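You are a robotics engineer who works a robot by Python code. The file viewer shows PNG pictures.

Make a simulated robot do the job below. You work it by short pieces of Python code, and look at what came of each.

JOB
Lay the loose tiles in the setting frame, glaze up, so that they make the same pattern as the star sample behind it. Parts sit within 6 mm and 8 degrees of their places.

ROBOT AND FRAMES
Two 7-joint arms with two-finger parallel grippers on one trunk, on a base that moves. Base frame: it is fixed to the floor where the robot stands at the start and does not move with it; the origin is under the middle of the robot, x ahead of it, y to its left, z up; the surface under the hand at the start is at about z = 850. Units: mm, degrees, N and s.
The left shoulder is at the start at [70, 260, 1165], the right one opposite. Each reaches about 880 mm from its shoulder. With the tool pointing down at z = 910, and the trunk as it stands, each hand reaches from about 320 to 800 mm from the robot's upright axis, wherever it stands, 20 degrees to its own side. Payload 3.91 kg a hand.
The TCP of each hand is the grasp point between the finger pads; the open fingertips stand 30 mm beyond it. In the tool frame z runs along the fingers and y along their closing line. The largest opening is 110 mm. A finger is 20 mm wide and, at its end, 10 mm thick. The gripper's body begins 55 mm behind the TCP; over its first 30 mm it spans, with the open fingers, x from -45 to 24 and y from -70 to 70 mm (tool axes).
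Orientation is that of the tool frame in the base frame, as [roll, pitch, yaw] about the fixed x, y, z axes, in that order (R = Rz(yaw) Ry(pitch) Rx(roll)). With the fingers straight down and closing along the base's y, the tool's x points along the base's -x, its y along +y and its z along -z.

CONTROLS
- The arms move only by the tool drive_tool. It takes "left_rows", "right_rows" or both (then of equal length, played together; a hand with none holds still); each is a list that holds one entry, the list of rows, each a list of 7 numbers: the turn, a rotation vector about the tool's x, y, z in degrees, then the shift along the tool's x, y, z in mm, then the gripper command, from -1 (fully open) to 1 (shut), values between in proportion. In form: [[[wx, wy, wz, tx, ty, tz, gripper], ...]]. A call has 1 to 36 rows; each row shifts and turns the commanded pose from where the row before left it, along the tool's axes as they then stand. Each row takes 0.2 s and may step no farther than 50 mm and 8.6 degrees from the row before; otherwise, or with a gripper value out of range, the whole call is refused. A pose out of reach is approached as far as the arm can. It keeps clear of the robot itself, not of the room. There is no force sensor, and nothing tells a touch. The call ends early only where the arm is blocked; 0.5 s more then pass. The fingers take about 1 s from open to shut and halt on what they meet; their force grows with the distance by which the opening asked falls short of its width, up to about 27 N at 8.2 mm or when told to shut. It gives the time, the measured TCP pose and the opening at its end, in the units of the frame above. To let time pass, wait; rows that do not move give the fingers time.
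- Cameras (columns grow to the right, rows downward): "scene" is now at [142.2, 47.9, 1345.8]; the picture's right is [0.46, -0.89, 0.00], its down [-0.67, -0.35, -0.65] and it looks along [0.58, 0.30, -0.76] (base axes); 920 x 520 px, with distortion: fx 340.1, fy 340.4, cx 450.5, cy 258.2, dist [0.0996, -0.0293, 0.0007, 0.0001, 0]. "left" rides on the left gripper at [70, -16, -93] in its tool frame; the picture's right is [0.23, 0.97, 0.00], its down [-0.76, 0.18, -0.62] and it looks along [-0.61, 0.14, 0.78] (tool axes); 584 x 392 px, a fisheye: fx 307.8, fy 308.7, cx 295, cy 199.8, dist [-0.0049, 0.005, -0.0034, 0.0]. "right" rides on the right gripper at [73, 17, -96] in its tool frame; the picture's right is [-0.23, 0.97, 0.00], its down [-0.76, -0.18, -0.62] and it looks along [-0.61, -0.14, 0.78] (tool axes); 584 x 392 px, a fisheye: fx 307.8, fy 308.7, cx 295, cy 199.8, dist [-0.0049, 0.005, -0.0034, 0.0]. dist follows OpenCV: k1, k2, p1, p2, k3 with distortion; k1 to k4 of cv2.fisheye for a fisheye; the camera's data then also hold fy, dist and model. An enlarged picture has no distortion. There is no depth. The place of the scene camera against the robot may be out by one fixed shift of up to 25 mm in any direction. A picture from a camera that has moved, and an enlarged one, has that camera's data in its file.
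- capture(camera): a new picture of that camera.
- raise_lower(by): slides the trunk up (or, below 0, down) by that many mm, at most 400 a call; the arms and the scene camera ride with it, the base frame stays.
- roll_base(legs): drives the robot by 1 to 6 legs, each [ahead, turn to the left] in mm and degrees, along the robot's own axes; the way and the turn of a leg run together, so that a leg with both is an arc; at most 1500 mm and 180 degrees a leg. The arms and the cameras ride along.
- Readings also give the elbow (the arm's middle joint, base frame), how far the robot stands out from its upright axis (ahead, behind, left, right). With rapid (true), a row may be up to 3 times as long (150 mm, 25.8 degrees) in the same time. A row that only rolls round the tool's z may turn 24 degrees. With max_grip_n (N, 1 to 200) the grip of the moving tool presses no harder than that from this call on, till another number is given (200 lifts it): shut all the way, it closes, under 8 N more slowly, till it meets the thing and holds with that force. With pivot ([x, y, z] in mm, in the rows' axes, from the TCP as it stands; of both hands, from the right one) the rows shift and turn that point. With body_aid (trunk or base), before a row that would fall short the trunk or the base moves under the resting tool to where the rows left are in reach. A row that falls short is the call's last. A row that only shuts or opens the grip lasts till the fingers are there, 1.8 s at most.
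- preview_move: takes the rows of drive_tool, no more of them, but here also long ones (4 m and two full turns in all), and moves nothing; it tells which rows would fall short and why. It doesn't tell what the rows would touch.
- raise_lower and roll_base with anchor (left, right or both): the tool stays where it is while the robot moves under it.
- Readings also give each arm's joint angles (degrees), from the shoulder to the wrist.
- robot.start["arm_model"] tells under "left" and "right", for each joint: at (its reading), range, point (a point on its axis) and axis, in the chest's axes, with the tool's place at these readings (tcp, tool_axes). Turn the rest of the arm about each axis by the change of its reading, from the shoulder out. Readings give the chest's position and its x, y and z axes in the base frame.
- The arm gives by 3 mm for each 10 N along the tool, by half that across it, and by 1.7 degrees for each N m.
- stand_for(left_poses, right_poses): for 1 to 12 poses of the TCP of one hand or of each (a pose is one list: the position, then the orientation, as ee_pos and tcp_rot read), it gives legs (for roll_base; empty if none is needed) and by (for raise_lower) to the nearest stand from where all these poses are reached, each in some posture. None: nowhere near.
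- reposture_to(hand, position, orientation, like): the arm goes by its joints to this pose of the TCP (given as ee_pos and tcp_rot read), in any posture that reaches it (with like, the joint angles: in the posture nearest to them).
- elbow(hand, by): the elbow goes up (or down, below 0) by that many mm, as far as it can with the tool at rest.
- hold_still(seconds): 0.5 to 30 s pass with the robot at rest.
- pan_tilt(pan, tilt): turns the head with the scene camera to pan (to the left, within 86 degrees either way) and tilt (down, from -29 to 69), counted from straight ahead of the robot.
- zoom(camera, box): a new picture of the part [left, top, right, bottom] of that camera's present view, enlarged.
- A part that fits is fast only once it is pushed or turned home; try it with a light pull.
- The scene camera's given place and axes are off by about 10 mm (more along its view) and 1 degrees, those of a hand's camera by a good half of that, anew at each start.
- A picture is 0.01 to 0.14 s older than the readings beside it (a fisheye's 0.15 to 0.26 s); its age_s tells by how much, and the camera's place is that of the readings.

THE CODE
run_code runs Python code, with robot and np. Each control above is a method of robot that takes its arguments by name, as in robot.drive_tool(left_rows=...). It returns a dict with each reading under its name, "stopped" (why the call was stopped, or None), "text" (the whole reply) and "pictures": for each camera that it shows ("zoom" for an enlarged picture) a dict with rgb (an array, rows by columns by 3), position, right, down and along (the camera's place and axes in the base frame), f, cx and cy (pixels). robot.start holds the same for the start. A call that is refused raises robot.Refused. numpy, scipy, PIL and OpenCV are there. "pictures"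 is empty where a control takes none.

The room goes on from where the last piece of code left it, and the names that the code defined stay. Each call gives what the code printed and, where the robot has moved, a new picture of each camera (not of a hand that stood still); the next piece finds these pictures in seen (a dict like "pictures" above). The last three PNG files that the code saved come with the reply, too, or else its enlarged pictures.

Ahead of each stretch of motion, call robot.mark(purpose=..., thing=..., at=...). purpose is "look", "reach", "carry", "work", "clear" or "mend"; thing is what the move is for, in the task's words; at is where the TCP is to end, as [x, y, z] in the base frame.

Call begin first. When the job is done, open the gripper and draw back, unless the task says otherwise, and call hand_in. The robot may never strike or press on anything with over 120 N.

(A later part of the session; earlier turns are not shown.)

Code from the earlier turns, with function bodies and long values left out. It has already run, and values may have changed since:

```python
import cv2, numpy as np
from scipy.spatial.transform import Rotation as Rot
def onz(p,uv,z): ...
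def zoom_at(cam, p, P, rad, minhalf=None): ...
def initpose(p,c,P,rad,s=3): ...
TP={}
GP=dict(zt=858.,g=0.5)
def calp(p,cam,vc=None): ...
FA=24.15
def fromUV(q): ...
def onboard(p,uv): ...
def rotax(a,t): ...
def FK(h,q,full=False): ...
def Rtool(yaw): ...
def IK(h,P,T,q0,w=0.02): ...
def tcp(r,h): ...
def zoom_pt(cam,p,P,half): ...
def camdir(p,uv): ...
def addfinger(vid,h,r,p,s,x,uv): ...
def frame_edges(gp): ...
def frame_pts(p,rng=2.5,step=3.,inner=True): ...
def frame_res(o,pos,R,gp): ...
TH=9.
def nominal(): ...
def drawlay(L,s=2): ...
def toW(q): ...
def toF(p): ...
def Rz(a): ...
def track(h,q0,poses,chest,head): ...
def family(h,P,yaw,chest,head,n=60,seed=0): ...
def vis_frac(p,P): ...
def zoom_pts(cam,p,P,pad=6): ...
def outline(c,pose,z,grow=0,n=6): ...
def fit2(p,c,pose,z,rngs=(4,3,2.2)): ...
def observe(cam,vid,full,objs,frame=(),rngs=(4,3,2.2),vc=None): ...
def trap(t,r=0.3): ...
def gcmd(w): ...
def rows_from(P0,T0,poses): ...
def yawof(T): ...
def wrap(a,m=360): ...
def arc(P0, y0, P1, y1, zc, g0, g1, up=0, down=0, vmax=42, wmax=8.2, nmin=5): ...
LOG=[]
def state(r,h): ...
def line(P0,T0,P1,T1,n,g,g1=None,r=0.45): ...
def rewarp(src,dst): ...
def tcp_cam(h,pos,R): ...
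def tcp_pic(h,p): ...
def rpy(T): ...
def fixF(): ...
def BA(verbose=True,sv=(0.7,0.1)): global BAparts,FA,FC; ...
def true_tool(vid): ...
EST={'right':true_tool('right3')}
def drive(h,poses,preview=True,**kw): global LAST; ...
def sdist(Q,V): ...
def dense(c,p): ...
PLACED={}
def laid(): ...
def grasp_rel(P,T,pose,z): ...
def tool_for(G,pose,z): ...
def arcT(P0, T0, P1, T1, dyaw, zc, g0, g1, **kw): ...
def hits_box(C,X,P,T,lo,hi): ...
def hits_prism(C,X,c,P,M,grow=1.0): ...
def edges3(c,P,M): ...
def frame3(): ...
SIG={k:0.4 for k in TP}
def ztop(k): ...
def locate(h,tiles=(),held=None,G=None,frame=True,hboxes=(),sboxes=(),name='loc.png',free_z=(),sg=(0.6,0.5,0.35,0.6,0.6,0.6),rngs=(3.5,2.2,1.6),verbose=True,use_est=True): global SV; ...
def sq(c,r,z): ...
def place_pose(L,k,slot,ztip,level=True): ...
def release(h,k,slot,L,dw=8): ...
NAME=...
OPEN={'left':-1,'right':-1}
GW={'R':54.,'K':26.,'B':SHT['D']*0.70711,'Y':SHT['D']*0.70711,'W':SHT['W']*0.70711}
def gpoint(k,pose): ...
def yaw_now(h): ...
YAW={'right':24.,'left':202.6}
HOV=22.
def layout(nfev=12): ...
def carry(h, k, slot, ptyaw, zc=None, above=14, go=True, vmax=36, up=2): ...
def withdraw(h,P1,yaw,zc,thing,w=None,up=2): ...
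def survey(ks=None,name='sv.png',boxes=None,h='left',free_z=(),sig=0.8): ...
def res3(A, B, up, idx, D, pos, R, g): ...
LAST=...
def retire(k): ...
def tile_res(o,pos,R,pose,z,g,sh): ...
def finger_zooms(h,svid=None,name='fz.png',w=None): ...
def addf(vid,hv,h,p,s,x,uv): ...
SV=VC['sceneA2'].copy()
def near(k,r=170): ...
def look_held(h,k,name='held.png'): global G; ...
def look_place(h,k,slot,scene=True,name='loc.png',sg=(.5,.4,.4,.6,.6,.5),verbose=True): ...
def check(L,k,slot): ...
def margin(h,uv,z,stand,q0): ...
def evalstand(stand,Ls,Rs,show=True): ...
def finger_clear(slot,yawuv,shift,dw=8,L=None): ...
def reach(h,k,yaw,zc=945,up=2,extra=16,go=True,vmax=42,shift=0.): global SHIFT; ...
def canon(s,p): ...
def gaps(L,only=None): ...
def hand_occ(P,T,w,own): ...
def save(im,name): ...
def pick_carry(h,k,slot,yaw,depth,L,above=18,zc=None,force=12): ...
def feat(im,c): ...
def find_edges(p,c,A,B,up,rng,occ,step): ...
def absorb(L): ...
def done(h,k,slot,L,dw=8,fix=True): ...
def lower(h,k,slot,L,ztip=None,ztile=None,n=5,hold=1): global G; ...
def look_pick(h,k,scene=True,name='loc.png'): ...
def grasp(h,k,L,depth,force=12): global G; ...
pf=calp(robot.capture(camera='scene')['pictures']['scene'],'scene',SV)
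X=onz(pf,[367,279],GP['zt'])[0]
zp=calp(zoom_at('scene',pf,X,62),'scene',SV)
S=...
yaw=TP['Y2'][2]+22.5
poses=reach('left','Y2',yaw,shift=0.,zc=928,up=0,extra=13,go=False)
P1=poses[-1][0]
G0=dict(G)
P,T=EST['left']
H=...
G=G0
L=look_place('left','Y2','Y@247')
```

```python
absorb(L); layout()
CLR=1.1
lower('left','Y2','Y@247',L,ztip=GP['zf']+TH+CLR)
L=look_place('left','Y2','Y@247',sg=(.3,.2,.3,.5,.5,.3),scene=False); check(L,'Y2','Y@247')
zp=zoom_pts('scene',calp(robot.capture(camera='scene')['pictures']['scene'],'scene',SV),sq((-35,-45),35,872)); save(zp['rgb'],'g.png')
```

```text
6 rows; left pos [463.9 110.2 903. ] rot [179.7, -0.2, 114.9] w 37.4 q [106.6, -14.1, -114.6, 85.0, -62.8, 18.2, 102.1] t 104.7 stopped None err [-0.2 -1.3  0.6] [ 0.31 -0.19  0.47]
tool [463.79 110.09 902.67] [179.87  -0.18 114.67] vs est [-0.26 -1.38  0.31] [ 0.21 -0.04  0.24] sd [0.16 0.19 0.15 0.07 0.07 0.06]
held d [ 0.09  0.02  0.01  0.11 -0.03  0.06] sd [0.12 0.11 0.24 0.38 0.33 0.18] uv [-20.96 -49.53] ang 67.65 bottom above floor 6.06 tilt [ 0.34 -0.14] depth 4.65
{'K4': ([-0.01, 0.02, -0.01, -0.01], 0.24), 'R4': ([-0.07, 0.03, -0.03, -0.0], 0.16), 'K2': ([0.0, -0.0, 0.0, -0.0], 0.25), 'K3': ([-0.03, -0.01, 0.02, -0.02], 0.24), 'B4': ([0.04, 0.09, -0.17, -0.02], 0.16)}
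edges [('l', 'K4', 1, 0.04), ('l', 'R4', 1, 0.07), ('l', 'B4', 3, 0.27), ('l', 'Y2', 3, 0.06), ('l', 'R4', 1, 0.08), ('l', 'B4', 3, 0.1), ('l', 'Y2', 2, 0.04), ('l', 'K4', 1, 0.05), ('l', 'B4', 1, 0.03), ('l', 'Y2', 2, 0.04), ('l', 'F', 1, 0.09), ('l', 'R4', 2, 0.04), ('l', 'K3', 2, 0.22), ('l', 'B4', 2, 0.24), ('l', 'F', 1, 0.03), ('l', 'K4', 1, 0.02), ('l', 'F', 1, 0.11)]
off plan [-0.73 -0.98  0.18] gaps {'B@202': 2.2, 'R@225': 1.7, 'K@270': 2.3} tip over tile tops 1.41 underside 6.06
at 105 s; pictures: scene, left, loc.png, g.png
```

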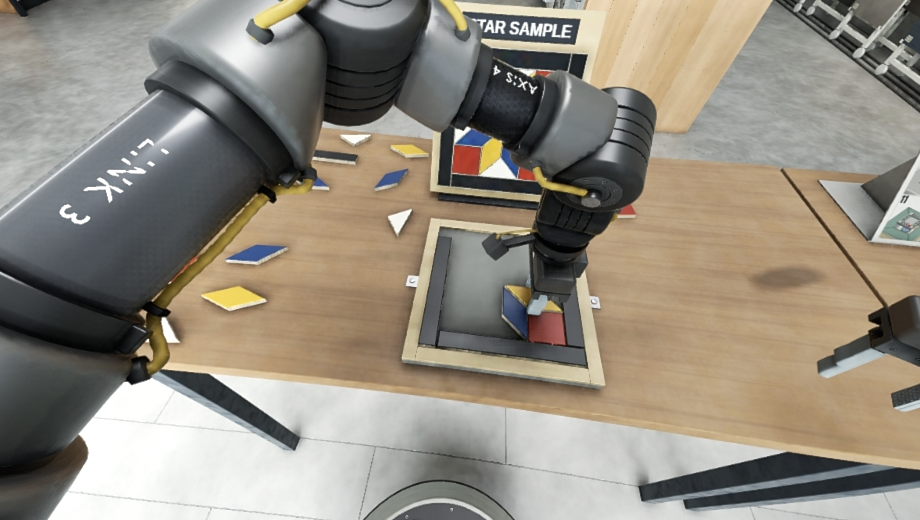

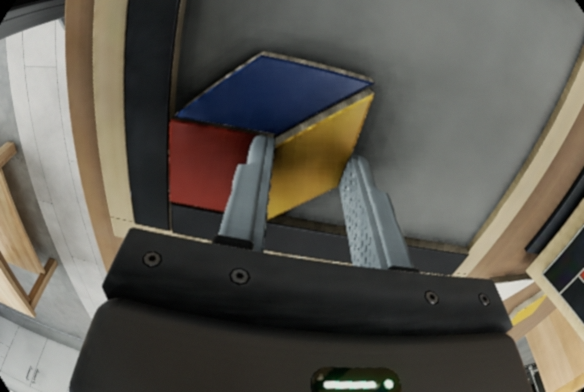

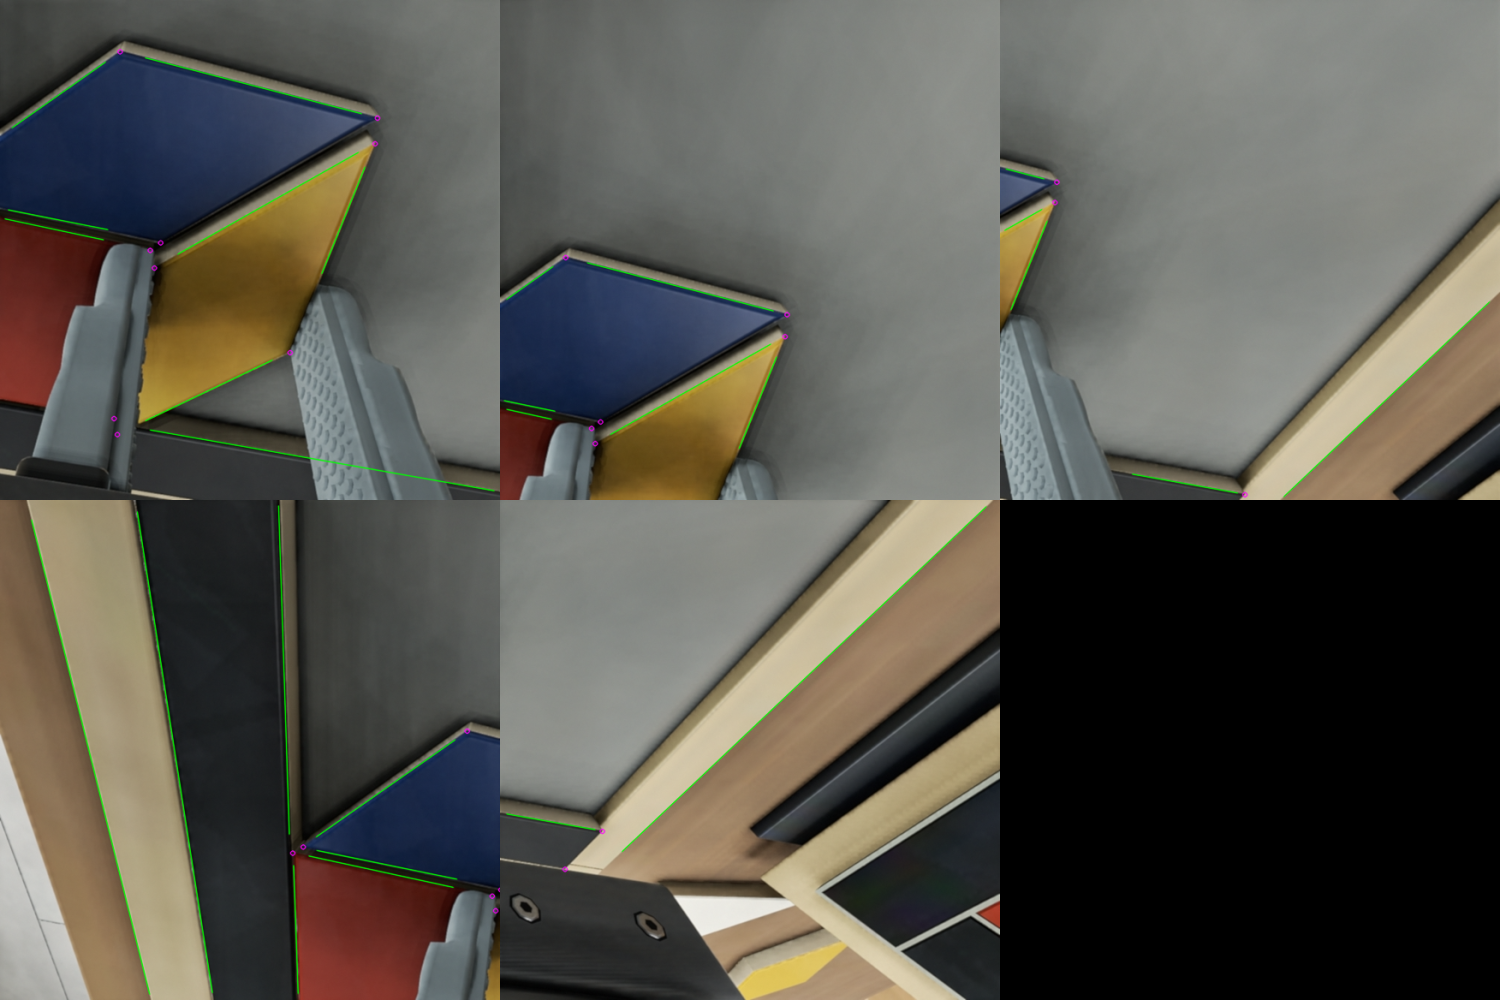

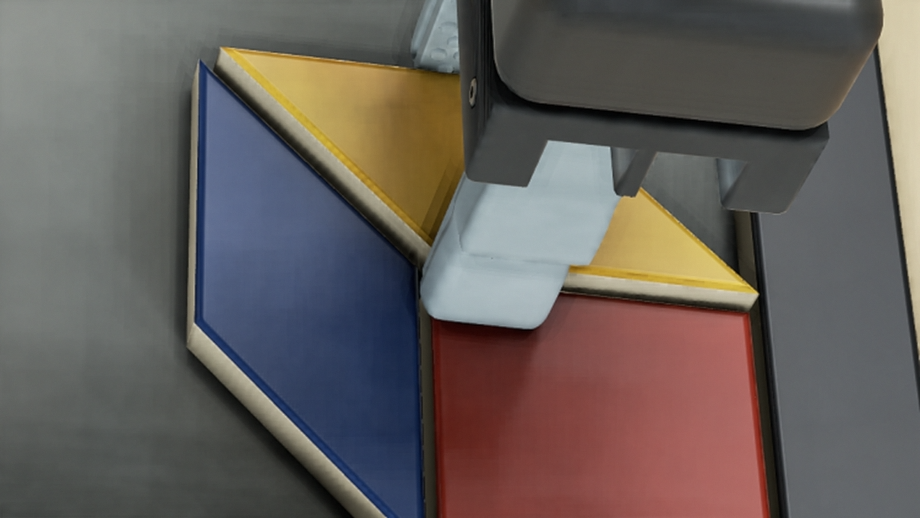

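```python
done('left','Y2','Y@247',L,fix=False)
def lower(h,k,slot,L,ztip=None,ztile=None,n=5,hold=1):
    global G
    tr=LOG[-1]['to'][0][:2]-LOG[-1]['frm'][0][:2]; tr=tr/max(np.linalg.norm(tr),30)*0.3
    EST[h]=(L['P']-np.r_[tr,0],L['T']); G=L['G']
    if ztile is not None: ztip=ztile+(G['o'][2]-30)
    P1,T1,tp=place_pose(L,k,slot,ztip,level=False)
    if k[0]!='K': T1=T1@Rot.from_rotvec(0.5*Rot.from_matrix(T1.T@Rtool(yawof(T1))).as_rotvec()).as_matrix()
    P1[:2]=(np.r_[tp[:2],0]-T1@G['o'])[:2]
    poses=line(*EST[h],P1,T1,n,1.0); poses+=[poses[-1]]*hold
    robot.mark(purpose='carry',thing=NAME[k[0]],at=[float(x) for x in P1])
    drive(h,poses,preview=False)
reach('left','B3',TP['B3'][2]+22.5-180,zc=940,extra=13)
S=survey(free_z=['Y2']); layout()
L=look_pick('left','B3',name=None)
for stand in ([-305,85,-12,0],[-300,90,-10,0]): evalstand(stand,['B@292','W@270','W@0','B@112','W@90'],['W@90','W@270','W@0','Y4'])
```

```text
1 rows; left pos [463.5 110.9 902.2] rot [179.7, 0.3, 114.9] w 45.6 q [106.6, -13.7, -114.4, 85.4, -62.5, 17.9, 102.2] t 105.3 stopped None err [-0.3  0.8 -0.5] [-0.36 -0.36  0.23]
25 rows; left pos [301.1 571.1 907.8] rot [179.8, -0.6, -18.2] w 49.6 q [115.0, 50.6, -129.8, 103.9, -66.4, 10.5, -80.8] t 110.4 stopped None err [-0.6  0.5 -3.7] [-0.38 -0.51 -0.17]
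K4 K@270 off nominal [ 0.11 -0.72 -0.18] moved [-0.19 -0.04 -0.06] dz -0.0 sd [0.26 0.17 0.07 0.12] edges 5
R4 R@225 off nominal [-0.69 -0.17  0.2 ] moved [0.04 0.21 0.12] dz 0.04 sd [0.19 0.16 0.19 0.12] edges 7
K2 K@90 off nominal [ 1.07  1.07 -0.05] moved [0.05 0.08 0.13] dz 0.01 sd [0.19 0.16 0.07 0.12] edges 6
K3 K@180 off nominal [ 0.64  0.95 -0.14] moved [ 0.12  0.15 -0.04] dz 0.0 sd [0.18 0.2  0.07 0.12] edges 5
B4 B@202 off nominal [ 0.65 -0.02  0.14] moved [ 0.2  -0.24 -0.02] dz 0.02 sd [0.17 0.15 0.09 0.12] edges 12
Y2 Y@247 off nominal [-2.01 -1.13  1.36] moved [-1.02  0.19  1.21] dz 2.82 sd [0.53 0.17 0.11 0.77] edges 13
tool [300.91 571.92 909.84] [179.84  -0.41 -18.34] vs est [-0.8   1.3  -1.62] [-0.28 -0.34 -0.31] sd [0.45 0.43 0.4  0.1  0.1  0.1 ]
{'B3': ([-0.04, -0.06, 0.14, -0.01], 0.43)}
edges [('l', 'B3', 4, 0.13)]
z: fit 909.8 reading 907.8 picture 909.0 joints 910.2
[-305, 85, -12, 0] {'lB@292': (10, -21), 'lW@270': (5, -21), 'lW@0': (19, -13), 'lB@112': (8, -37), 'lW@90': (5, -32), 'rW@90': (7, 55), 'rW@270': (6, 47), 'rW@0': (19, 37), 'rY4': (15, -30)}
[-300, 90, -10, 0] {'lB@292': (7, -19), 'lW@270': (2, -18), 'lW@0': (16, -11), 'lB@112': (10, -35), 'lW@90': (7, -32), 'rW@90': (9, 58), 'rW@270': (3, 48), 'rW@0': (21, 40), 'rY4': (17, -26)}
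at 110 s; pictures: scene, left, sv.png
```

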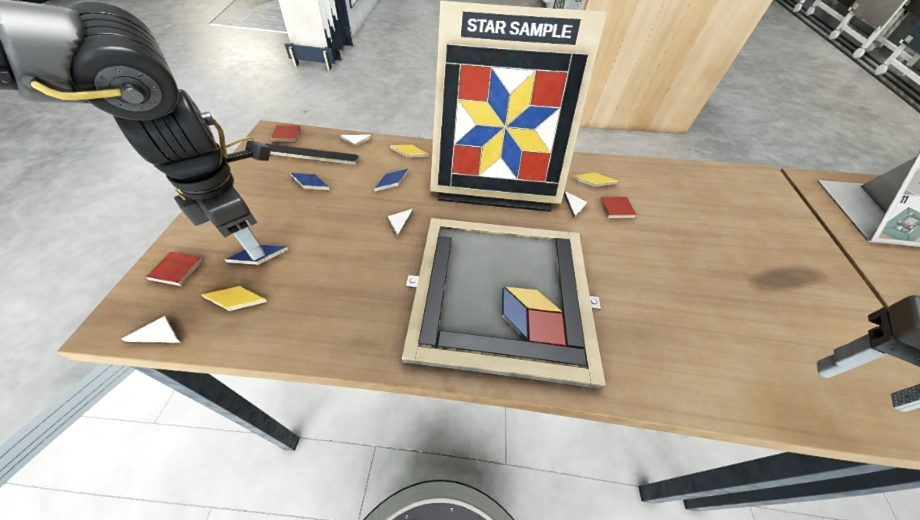

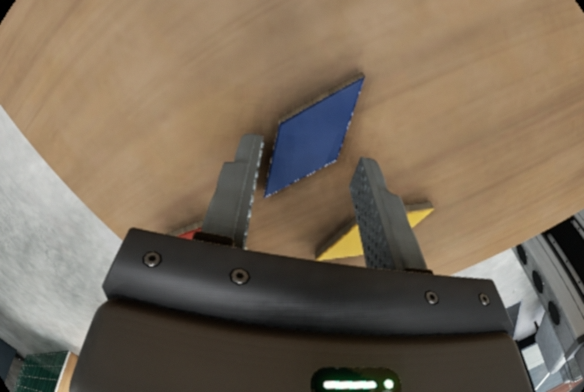

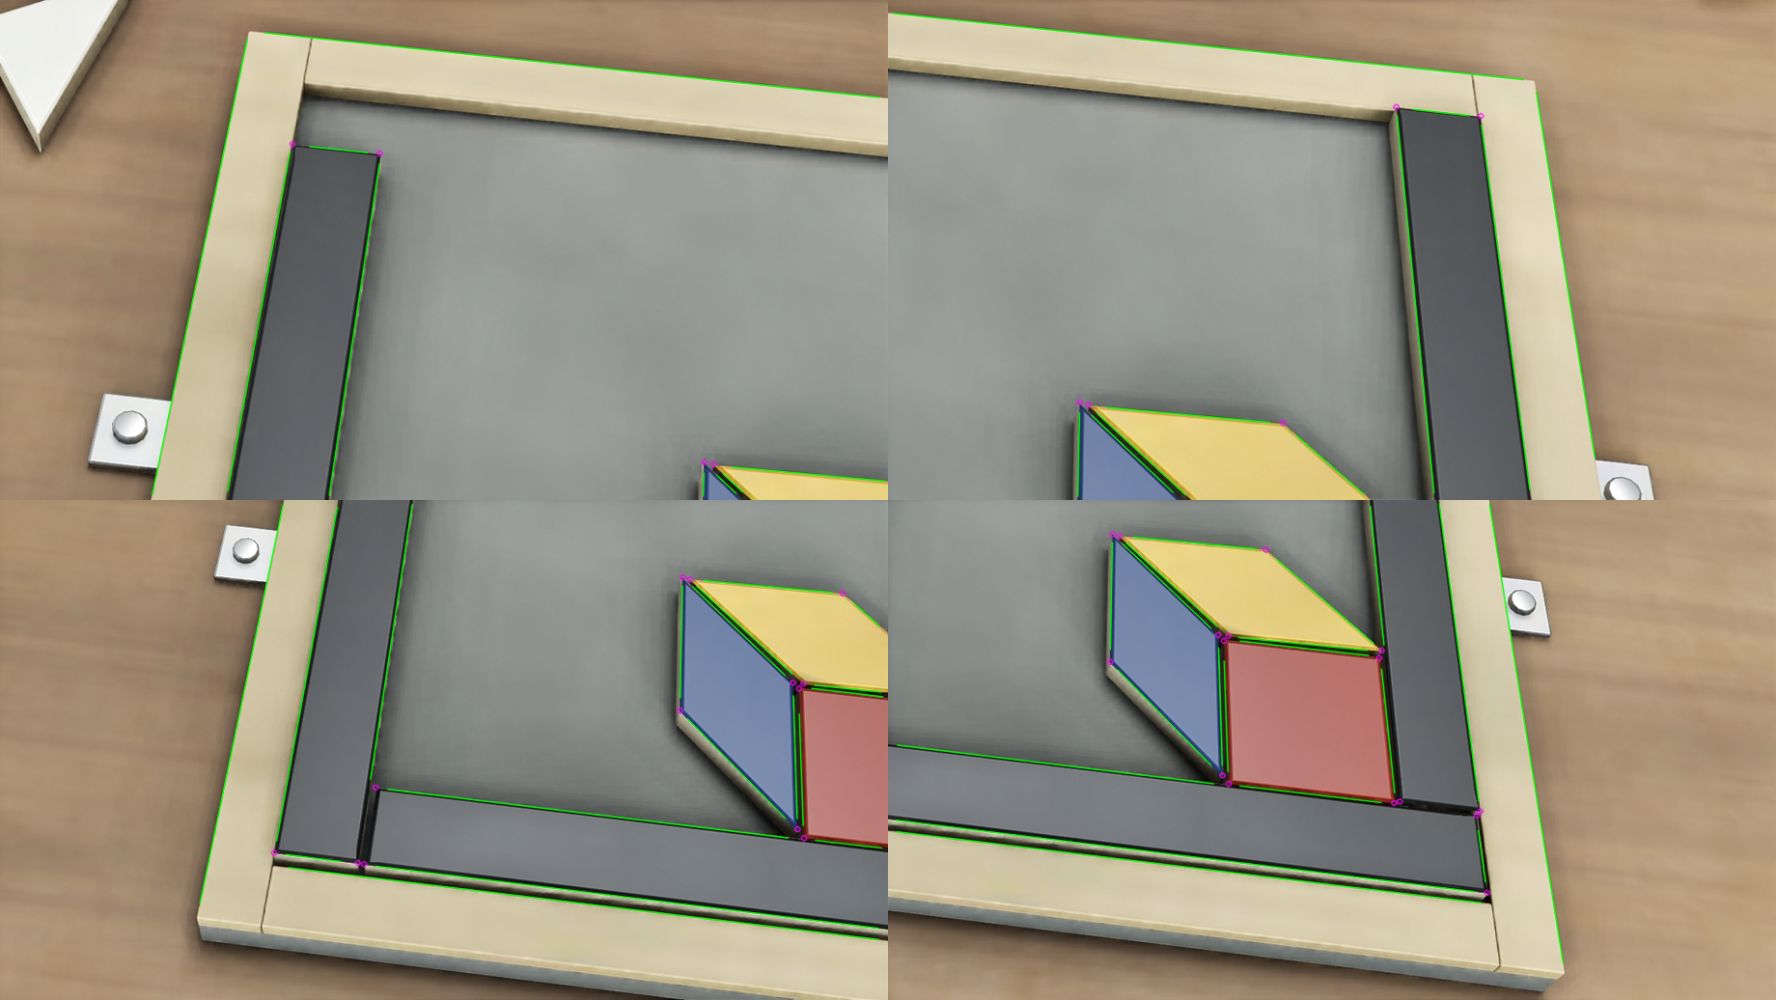

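```python
SIG['Y2']=1.5
S=survey(name=None); layout()
def peek(c,r=45,name='g.png'):
    zp=zoom_pts('scene',calp(robot.capture(camera='scene')['pictures']['scene'],'scene',SV),sq(c,r,872)); save(zp['rgb'],name)
peek((-30,-45),40)
def pick_carry(h,k,slot,yaw,depth,L,above=18,zc=None,force=12,vmax=36):
    grasp(h,k,L,depth,force); H=look_held(h,k,None)
    assert abs(LAST[h+'_width']-GW[k[0]])<2.0
    carry(h,k,slot,yaw,above=above,vmax=vmax,zc=zc)
    assert abs(LAST[h+'_width']-GW[k[0]])<2.0,'lost'
    L=look_place(h,k,slot); check(L,k,slot); return L
L=pick_carry('left','B3','B@112',FA-45,4.6,L,zc=930)
```

```text
K4 K@270 off nominal [ 0.03 -0.68 -0.19] moved [-0.1   0.01 -0.  ] dz -0.0 sd [0.27 0.17 0.07 0.12] edges 5
R4 R@225 off nominal [-0.7  -0.14  0.19] moved [-0.02  0.02 -0.  ] dz 0.04 sd [0.19 0.16 0.19 0.12] edges 7
K2 K@90 off nominal [ 1.07  1.07 -0.04] moved [-0.   -0.    0.01] dz 0.0 sd [0.2  0.17 0.07 0.12] edges 6
K3 K@180 off nominal [ 0.63  1.   -0.15] moved [-0.03  0.05 -0.01] dz 0.0 sd [0.18 0.21 0.07 0.12] edges 5
B4 B@202 off nominal [ 0.62 -0.    0.13] moved [-0.03  0.   -0.  ] dz 0.01 sd [0.17 0.15 0.09 0.12] edges 12
Y2 Y@247 off nominal [-0.18 -1.71  1.46] moved [0.89 0.42 1.32] dz 0.05 sd [0.17 0.18 0.12 0.12] edges 13
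8 rows; left pos [302.2 569.8 884.1] rot [-179.9, -0.1, -17.6] w 37.4 q [109.5, 50.7, -126.4, 102.8, -66.8, 7.2, -80.7] t 113.1 stopped None err [ 0.5 -0.8 -0.8] [ 0.06 -0.13  0.29]
width 37.4 expected 37.6 joints z 884.4
held d [-1.31  0.09 -0.72 -0.02 -0.15  0.01] depth 5.32 edges 3
20 rows; left pos [428.6 200.1 911.1] rot [-179.9, -0.1, -21.1] w 37.4 q [105.2, 1.5, -110.1, 99.9, -68.1, 11.5, -35.8] t 117.2 stopped None err [ 2.2  0.4 -2.8] [ 0.09  0.02 -0.02]
tool [428.67 199.82 912.98] [179.95  -0.01 -20.92] vs est [ 2.27  0.09 -0.97] [-0.02  0.16  0.15] sd [0.13 0.12 0.1  0.04 0.06 0.04]
scene d [ 0.34 -0.04 -0.27 -0.02 -0.01  0.  ]
held d [-0.02 -0.19  0.05  0.32  0.12  0.23] sd [0.16 0.14 0.33 0.43 0.4  0.23] uv [-16.99  47.71] ang 112.2 bottom above floor 16.99 tilt [-0.16 -0.19] depth 5.27
{'K4': ([0.13, 0.01, -0.02, -0.01], 0.18), 'R4': ([0.13, -0.1, -0.15, 0.06], 0.11), 'K2': ([0.06, -0.02, -0.17, 0.02], 0.13), 'K3': ([-0.03, 0.0, 0.04, -0.01], 0.13), 'B4': ([-0.2, -0.25, -0.04, 0.04], 0.11), 'Y2': ([-0.19, -0.2, -0.32, 0.17], 0.12)}
edges [('l', 'K2', 1, 0.22), ('l', 'K3', 1, 0.45), ('l', 'B4', 2, 0.05), ('l', 'Y2', 2, 0.05), ('l', 'B3', 3, 0.05), ('l', 'B4', 2, 0.04), ('l', 'Y2', 2, 0.09), ('l', 'B3', 2, 0.09), ('l', 'R4', 4, 0.38), ('l', 'K3', 2, 0.12), ('l', 'B4', 4, 0.09), ('l', 'Y2', 4, 0.39), ('l', 'B3', 2, 0.07), ('l', 'F', 1, 0.2), ('l', 'K2', 3, 0.22), ('l', 'F', 1, 0.19), ('l', 'K4', 1, 0.12), ('l', 'R4', 4, 0.41), ('l', 'K3', 3, 0.21), ('l', 'B4', 3, 0.06), ('l', 'Y2', 2, 0.3), ('l', 'F', 2, 0.54), ('s', 'K2', 3, 0.07), ('s', 'K3', 2, 0.09), ('s', 'F', 2, 0.1), ('s', 'K2', 1, 0.07), ('s', 'F', 1, 0.05), ('s', 'K4', 1, 0.12), ('s', 'R4', 4, 0.65), ('s', 'K3', 3, 0.09), ('s', 'B4', 2, 0.25), ('s', 'Y2', 1, 0.05), ('s', 'F', 2, 0.16), ('s', 'K4', 3,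 0.05), ('s', 'F', 2, 0.15)]
off plan [ 2.16 -0.68 -0.07] gaps {'B@202': 4.9, 'K@90': 4.5} tip over tile tops 11.71 underside 16.99
at 117 s; pictures: scene, left, g.png, loc.png
```

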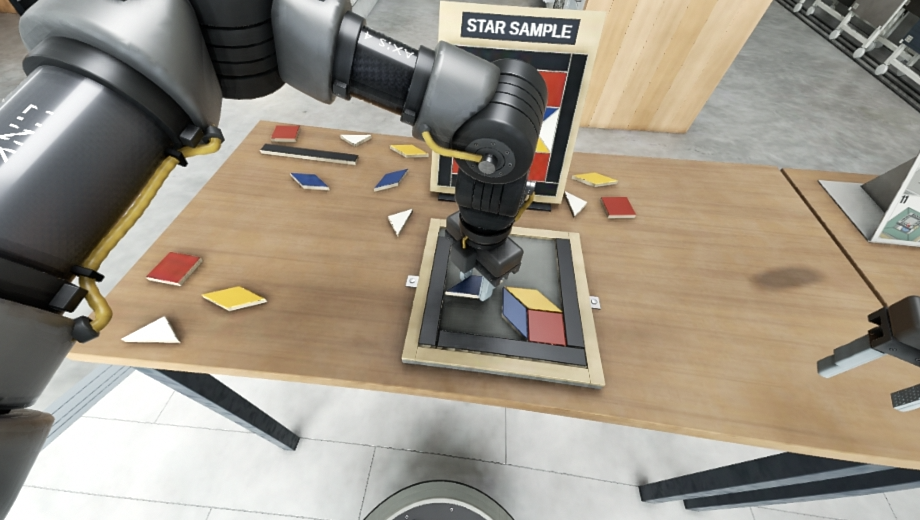

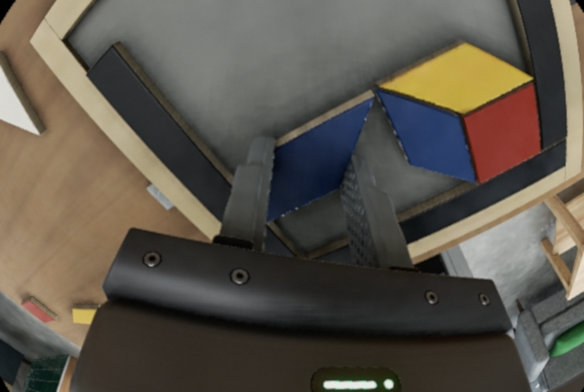

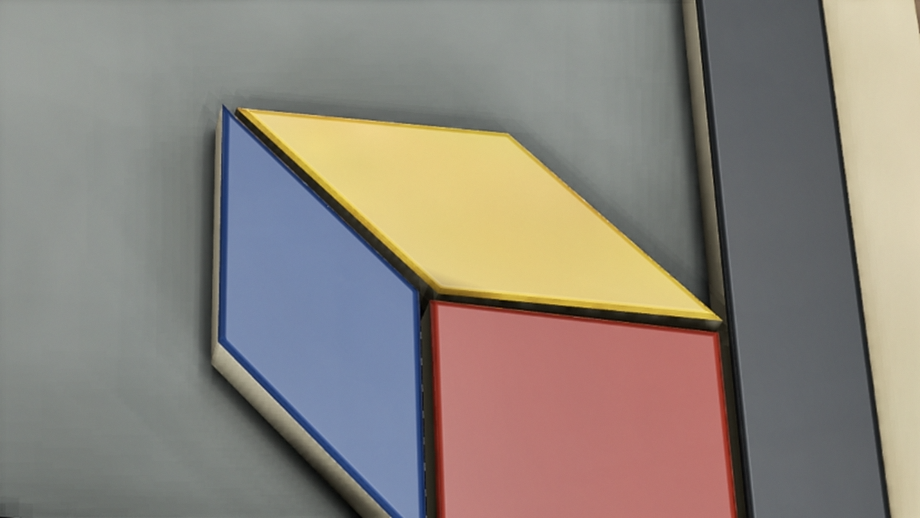

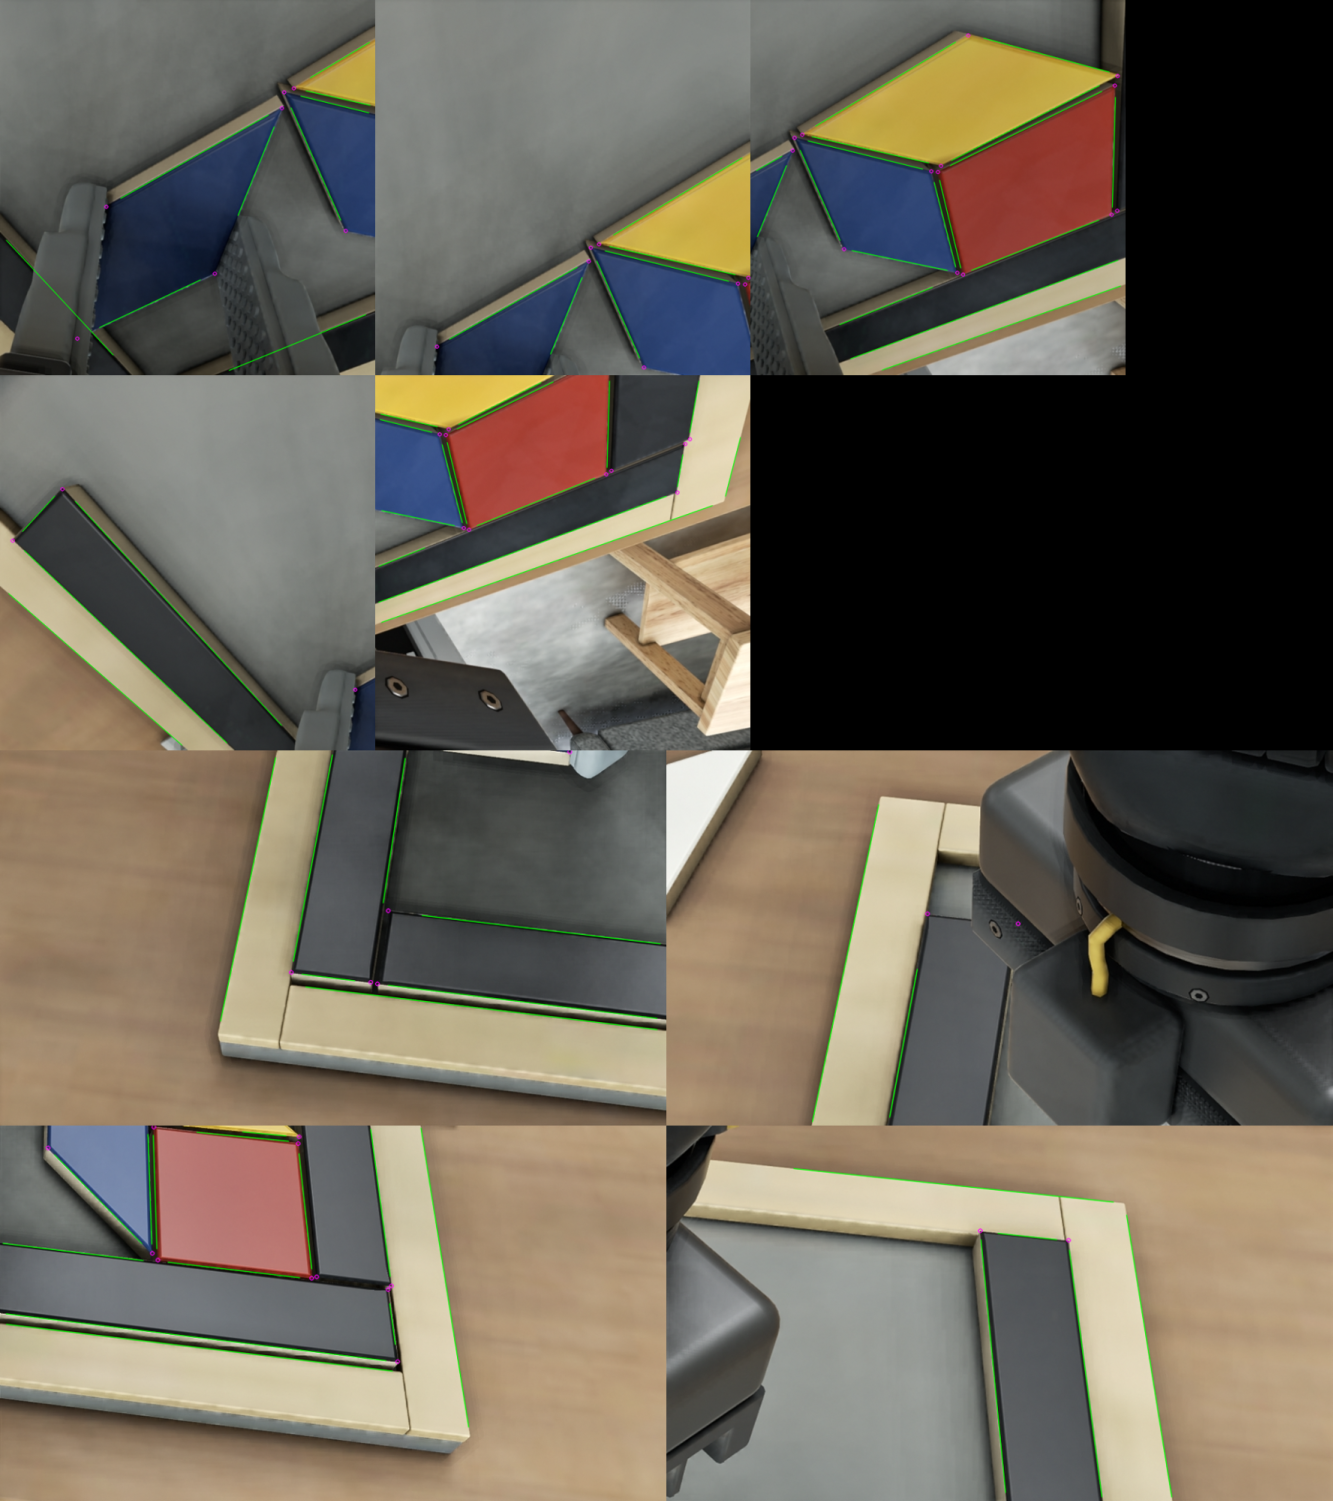

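```python
absorb(L); layout(); print(finger_clear('B@112',-45,1.3))
lower('left','B3','B@112',L,ztile=GP['zf']+TH+0.1)
L=look_place('left','B3','B@112',sg=(.3,.2,.3,.5,.5,.3),scene=False,name=None,verbose=False); e,g=check(L,'B3','B@112')
assert np.linalg.norm(e[:2])<2 and abs(e[2])<1.5 and L['O']['B3'][0][2]-TH-GP['zf']<2
done('left','B3','B@112',L)
reach('left','Y3',TP['Y3'][2]+22.5-180,zc=938,extra=13)
S=survey(name=None); layout()
L=look_pick('left','Y3')
```

```text
[(17.9, 'B@202'), (19.5, 'K@90')]
6 rows; left pos [427.8 199.6 895.5] rot [-179.9, 0.0, -21.0] w 37.4 q [103.4, 1.3, -111.0, 99.7, -67.4, 9.7, -35.8] t 118.7 stopped None err [ 1.4  0.1 -0.6] [ 0.12 -0.04 -0.08]
off plan [ 0.04 -0.12 -0.27] gaps {'B@202': 3.9, 'K@90': 3.9} tip over tile tops -5.7 underside -0.38
1 rows; left pos [428.1 199.4 895.3] rot [-179.9, 0.0, -21.0] w 45.5 q [103.4, 1.2, -111.0, 99.6, -67.5, 9.7, -35.8] t 119.7 stopped None err [ 1.6  0.1 -0.3] [-0.07 -0.01  0.25]
18 rows; left pos [218.8 525.4 911.2] rot [179.9, 0.0, -40.6] w 50.5 q [114.0, 61.1, -122.6, 125.3, -74.2, 2.8, -91.9] t 123.6 stopped None err [-2.6 -2.7 -0.3] [-0.08  0.07  0.57]
K4 K@270 off nominal [ 0.01 -0.67 -0.18] moved [-0.14 -0.    0.03] dz -0.0 sd [0.26 0.17 0.07 0.12] edges 5
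R4 R@225 off nominal [-0.73 -0.13  0.13] moved [-0.31 -0.04 -0.03] dz 0.04 sd [0.19 0.16 0.19 0.12] edges 7
K2 K@90 off nominal [ 1.02  1.07 -0.06] moved [0.08 0.11 0.23] dz 0.01 sd [0.19 0.16 0.07 0.12] edges 6
K3 K@180 off nominal [ 0.58  1.02 -0.15] moved [ 0.09 -0.08 -0.13] dz 0.0 sd [0.18 0.21 0.07 0.12] edges 5
B4 B@202 off nominal [0.64 0.01 0.15] moved [ 0.25  0.21 -0.  ] dz 0.02 sd [0.17 0.15 0.09 0.12] edges 12
Y2 Y@247 off nominal [-0.13 -1.62  1.45] moved [0.17 0.19 0.26] dz 0.05 sd [0.17 0.17 0.12 0.12] edges 13
B3 B@112 off nominal [ 1.25  0.22 -0.38] moved [0.65 0.05 0.19] dz -0.01 sd [0.17 0.15 0.1  0.12] edges 13
tool [219.48 527.43 909.66] [-179.94    0.04  -40.69] vs est [-1.95 -0.69 -1.8 ] [ 0.07 -0.01  0.48] sd [0.45 0.44 0.55 0.1  0.1  0.1 ]
{'Y3': ([0.88, -0.08, 0.03, 0.01], 0.43)}
edges [('l', 'Y3', 3, 0.1)]
z: fit 909.7 reading 911.2 picture 910.0 joints 908.4
at 124 s; pictures: scene, left, loc.png
```

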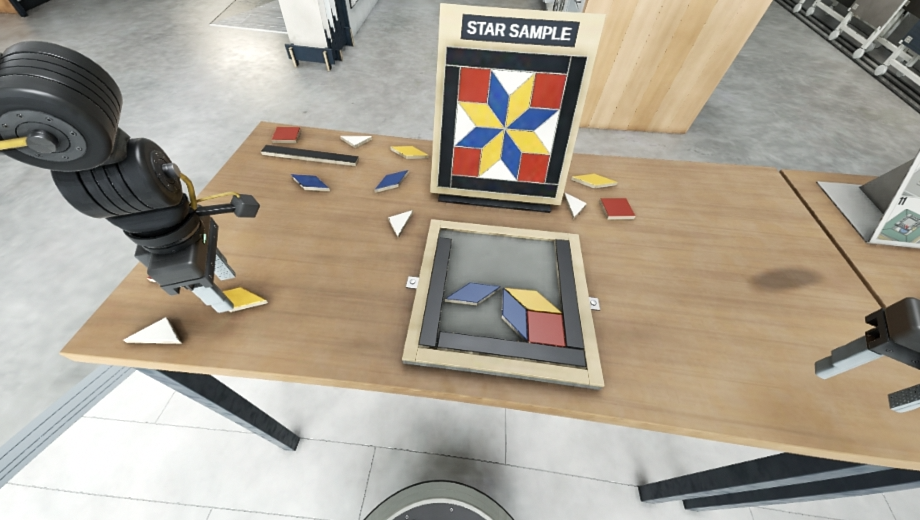

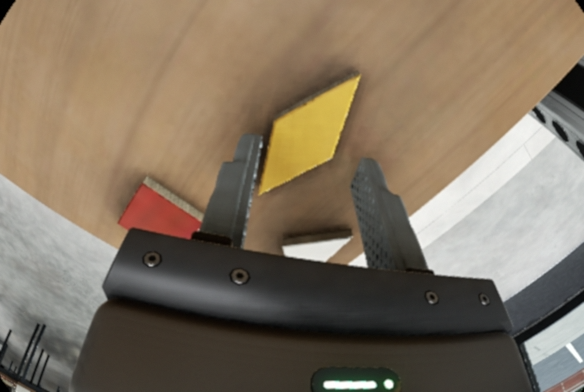

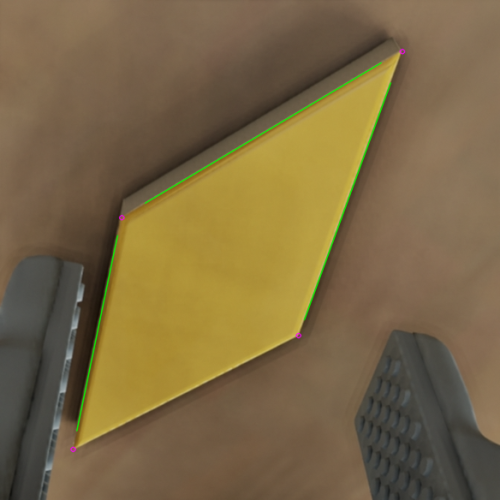

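```python
L=pick_carry('left','Y3','Y@157',FA,4.5,L,zc=930)
```

```text
8 rows; left pos [222.2 526.7 887.3] rot [179.9, 0.1, -41.0] w 37.3 q [110.0, 60.3, -123.1, 123.5, -71.8, -0.3, -93.4] t 126.1 stopped None err [-0.1 -1.3  2.3] [-0.01  0.14  0.14]
width 37.3 expected 37.6 joints z 884.1
held d [-0.34 -0.31 -0.32 -0.04 -0.11 -0.06] depth 4.82 edges 3
21 rows; left pos [411.8 160.7 916.7] rot [179.9, 0.1, 23.7] w 37.3 q [104.0, -2.0, -106.4, 102.1, -70.4, 10.2, 14.8] t 130.5 stopped None err [ 0.2 -2.1  2.3] [-0.21  0.13 -0.17]
tool [410.78 161.46 916.91] [179.89   0.08  23.55] vs est [-0.79 -1.32  2.46] [-0.22  0.1  -0.33] sd [0.12 0.12 0.1  0.05 0.06 0.04]
scene d [ 0.34  0.19 -0.62  0.02  0.01 -0.02]
held d [-0.81  0.27  1.42 -0.1  -0.09 -0.12] sd [0.11 0.09 0.2  0.4  0.33 0.15] uv [-49.3   19.02] ang -202.92 bottom above floor 19.05 tilt [0.27 0.25] depth 3.4
{'K4': ([0.17, 0.08, -0.02, -0.01], 0.18), 'R4': ([0.22, -0.07, 0.15, 0.1], 0.11), 'K2': ([0.09, -0.06, -0.09, -0.05], 0.14), 'K3': ([0.02, 0.06, 0.06, 0.02], 0.13), 'B4': ([-0.1, -0.14, 0.02, 0.05], 0.12), 'Y2': ([-0.15, -0.15, -0.17, 0.14], 0.12), 'B3': ([-0.12, -0.03, 0.0, 0.0], 0.12)}
edges [('l', 'R4', 1, 0.09), ('l', 'K3', 1, 0.47), ('l', 'B4', 2, 0.08), ('l', 'Y2', 2, 0.09), ('l', 'B3', 4, 0.15), ('l', 'Y3', 3, 0.14), ('l', 'B4', 1, 0.03), ('l', 'Y2', 2, 0.12), ('l', 'B3', 4, 0.15), ('l', 'Y3', 2, 0.13), ('l', 'K4', 2, 0.12), ('l', 'R4', 4, 0.48), ('l', 'B4', 2, 0.08), ('l', 'Y2', 4, 0.35), ('l', 'Y3', 2, 0.15), ('l', 'F', 1, 0.27), ('l', 'K2', 2, 0.11), ('l', 'B3', 2, 0.12), ('l', 'F', 1, 0.22), ('l', 'K4', 2, 0.13), ('l', 'R4', 2, 0.52), ('l', 'K3', 2, 0.11), ('l', 'Y2', 3, 0.35), ('l', 'F', 1, 0.28), ('s', 'K2', 3, 0.1), ('s', 'K3', 2, 0.11), ('s', 'B3', 1, 0.24), ('s', 'Y3', 2, 0.19), ('s', 'F', 2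, 0.19), ('s', 'K2', 1, 0.06), ('s', 'F', 2, 0.13), ('s', 'K4', 1, 0.12), ('s', 'R4', 4, 0.56), ('s', 'K3', 3, 0.1), ('s', 'B4', 2, 0.13), ('s', 'Y2', 1, 0.09), ('s', 'Y3', 1, 0.18), ('s', 'F', 2, 0.21), ('s', 'K4', 2, 0.07), ('s', 'F', 2, 0.25)]
off plan [-2.16 -1.21 -0.21] gaps {'B@112': 4.6, 'B@202': 0.8, 'Y@247': 4.0, 'K@180': 1.3} tip over tile tops 15.65 underside 19.05
at 131 s; pictures: scene, left, loc.png
```

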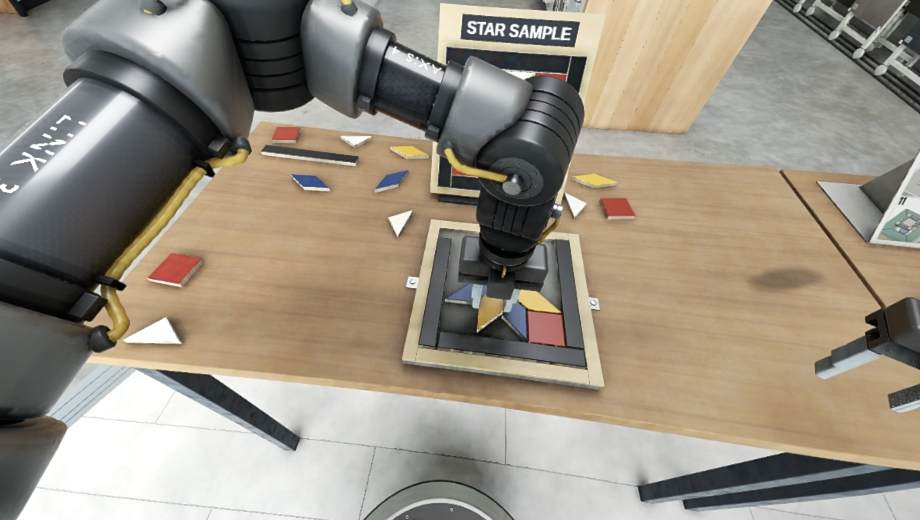

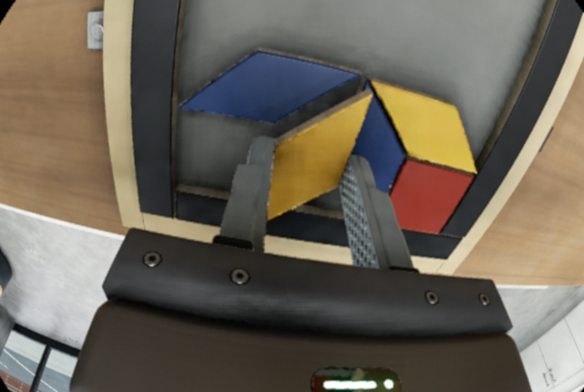

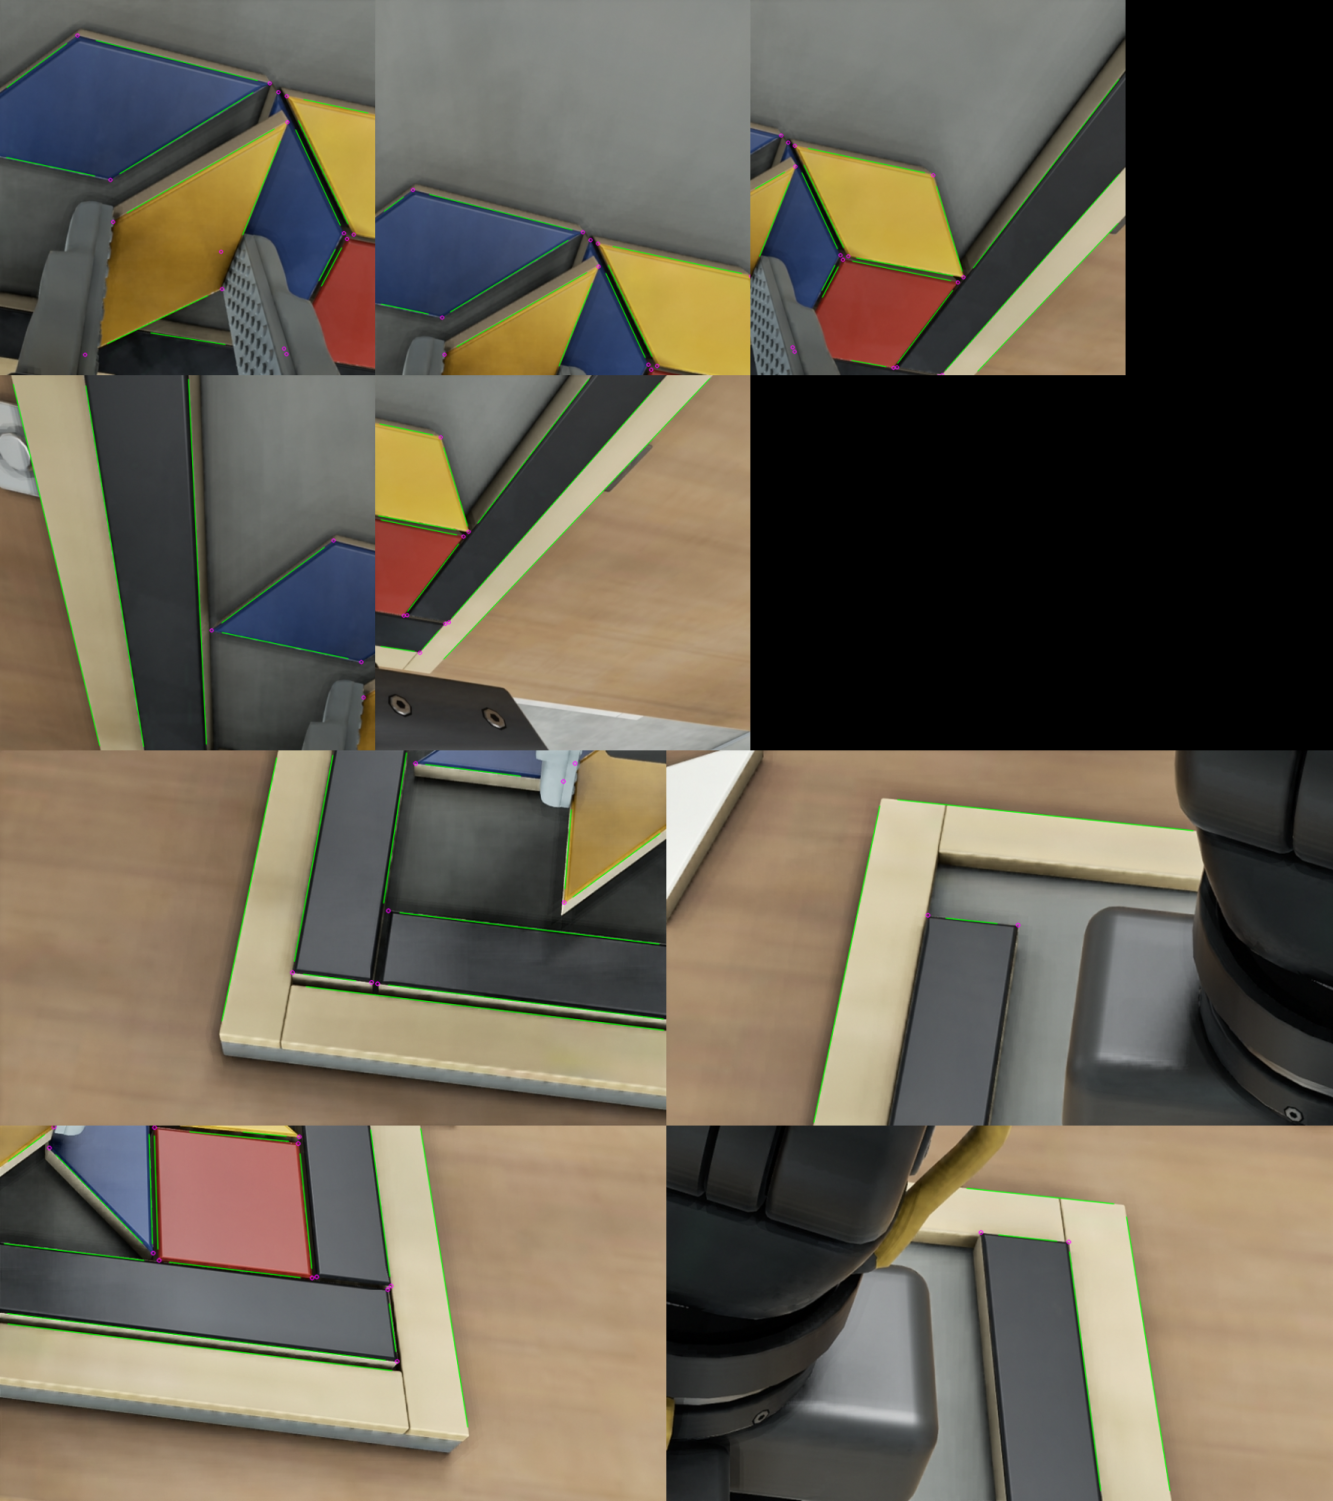

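```python
absorb(L); layout()
lower('left','Y3','Y@157',L,ztip=GP['zf']+TH+1.0,n=6)
L=look_place('left','Y3','Y@157',sg=(.2,.2,.2,.5,.5,.3),scene=False); e,g=check(L,'Y3','Y@157')
```

```text
7 rows; left pos [412.8 163.9 902.5] rot [179.9, 0.1, 24.2] w 37.3 q [102.4, -2.1, -107.5, 101.3, -69.9, 8.7, 14.5] t 132.0 stopped None err [0.5 0.5 0.2] [-0.06  0.04  0.47]
tool [412.6  162.71 902.05] [-179.98    0.07   24.  ] vs est [ 0.33 -0.66 -0.21] [0.05 0.06 0.26] sd [0.14 0.13 0.11 0.05 0.06 0.05]
held d [ 0.14 -0.01 -0.03  0.09 -0.34  0.21] sd [0.11 0.1  0.18 0.38 0.33 0.18] uv [-47.    19.48] ang -202.68 bottom above floor 4.23 tilt [0.6  0.03] depth 3.43
{'K4': ([-0.01, 0.03, -0.07, -0.04], 0.24), 'R4': ([0.22, 0.02, 0.17, 0.06], 0.15), 'K2': ([0.01, -0.03, -0.02, -0.01], 0.24), 'K3': ([-0.29, -0.13, 0.06, 0.07], 0.24), 'B4': ([0.11, -0.15, 0.0, 0.02], 0.15), 'Y2': ([0.17, 0.04, 0.06, 0.19], 0.14), 'B3': ([0.03, -0.02, -0.06, -0.07], 0.14)}
edges [('l', 'R4', 1, 0.11), ('l', 'K3', 1, 0.1), ('l', 'B4', 2, 0.03), ('l', 'Y2', 2, 0.07), ('l', 'B3', 4, 0.26), ('l', 'Y3', 3, 0.17), ('l', 'B4', 1, 0.01), ('l', 'Y2', 2, 0.09), ('l', 'B3', 4, 0.23), ('l', 'Y3', 2, 0.21), ('l', 'K4', 2, 0.12), ('l', 'R4', 4, 0.54), ('l', 'B4', 2, 0.06), ('l', 'Y2', 4, 0.39), ('l', 'Y3', 2, 0.19), ('l', 'F', 1, 0.37), ('l', 'K2', 2, 0.08), ('l', 'B3', 2, 0.17), ('l', 'F', 1, 0.15), ('l', 'K4', 2, 0.13), ('l', 'R4', 3, 0.5), ('l', 'Y2', 3, 0.34), ('l', 'F', 1, 0.38)]
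off plan [ 0.16 -0.7   0.05] gaps {'B@112': 2.4, 'B@202': 1.7, 'Y@247': 4.3, 'K@180': 3.9} tip over tile tops 0.79 underside 4.23
at 132 s; pictures: scene, left, loc.png
```

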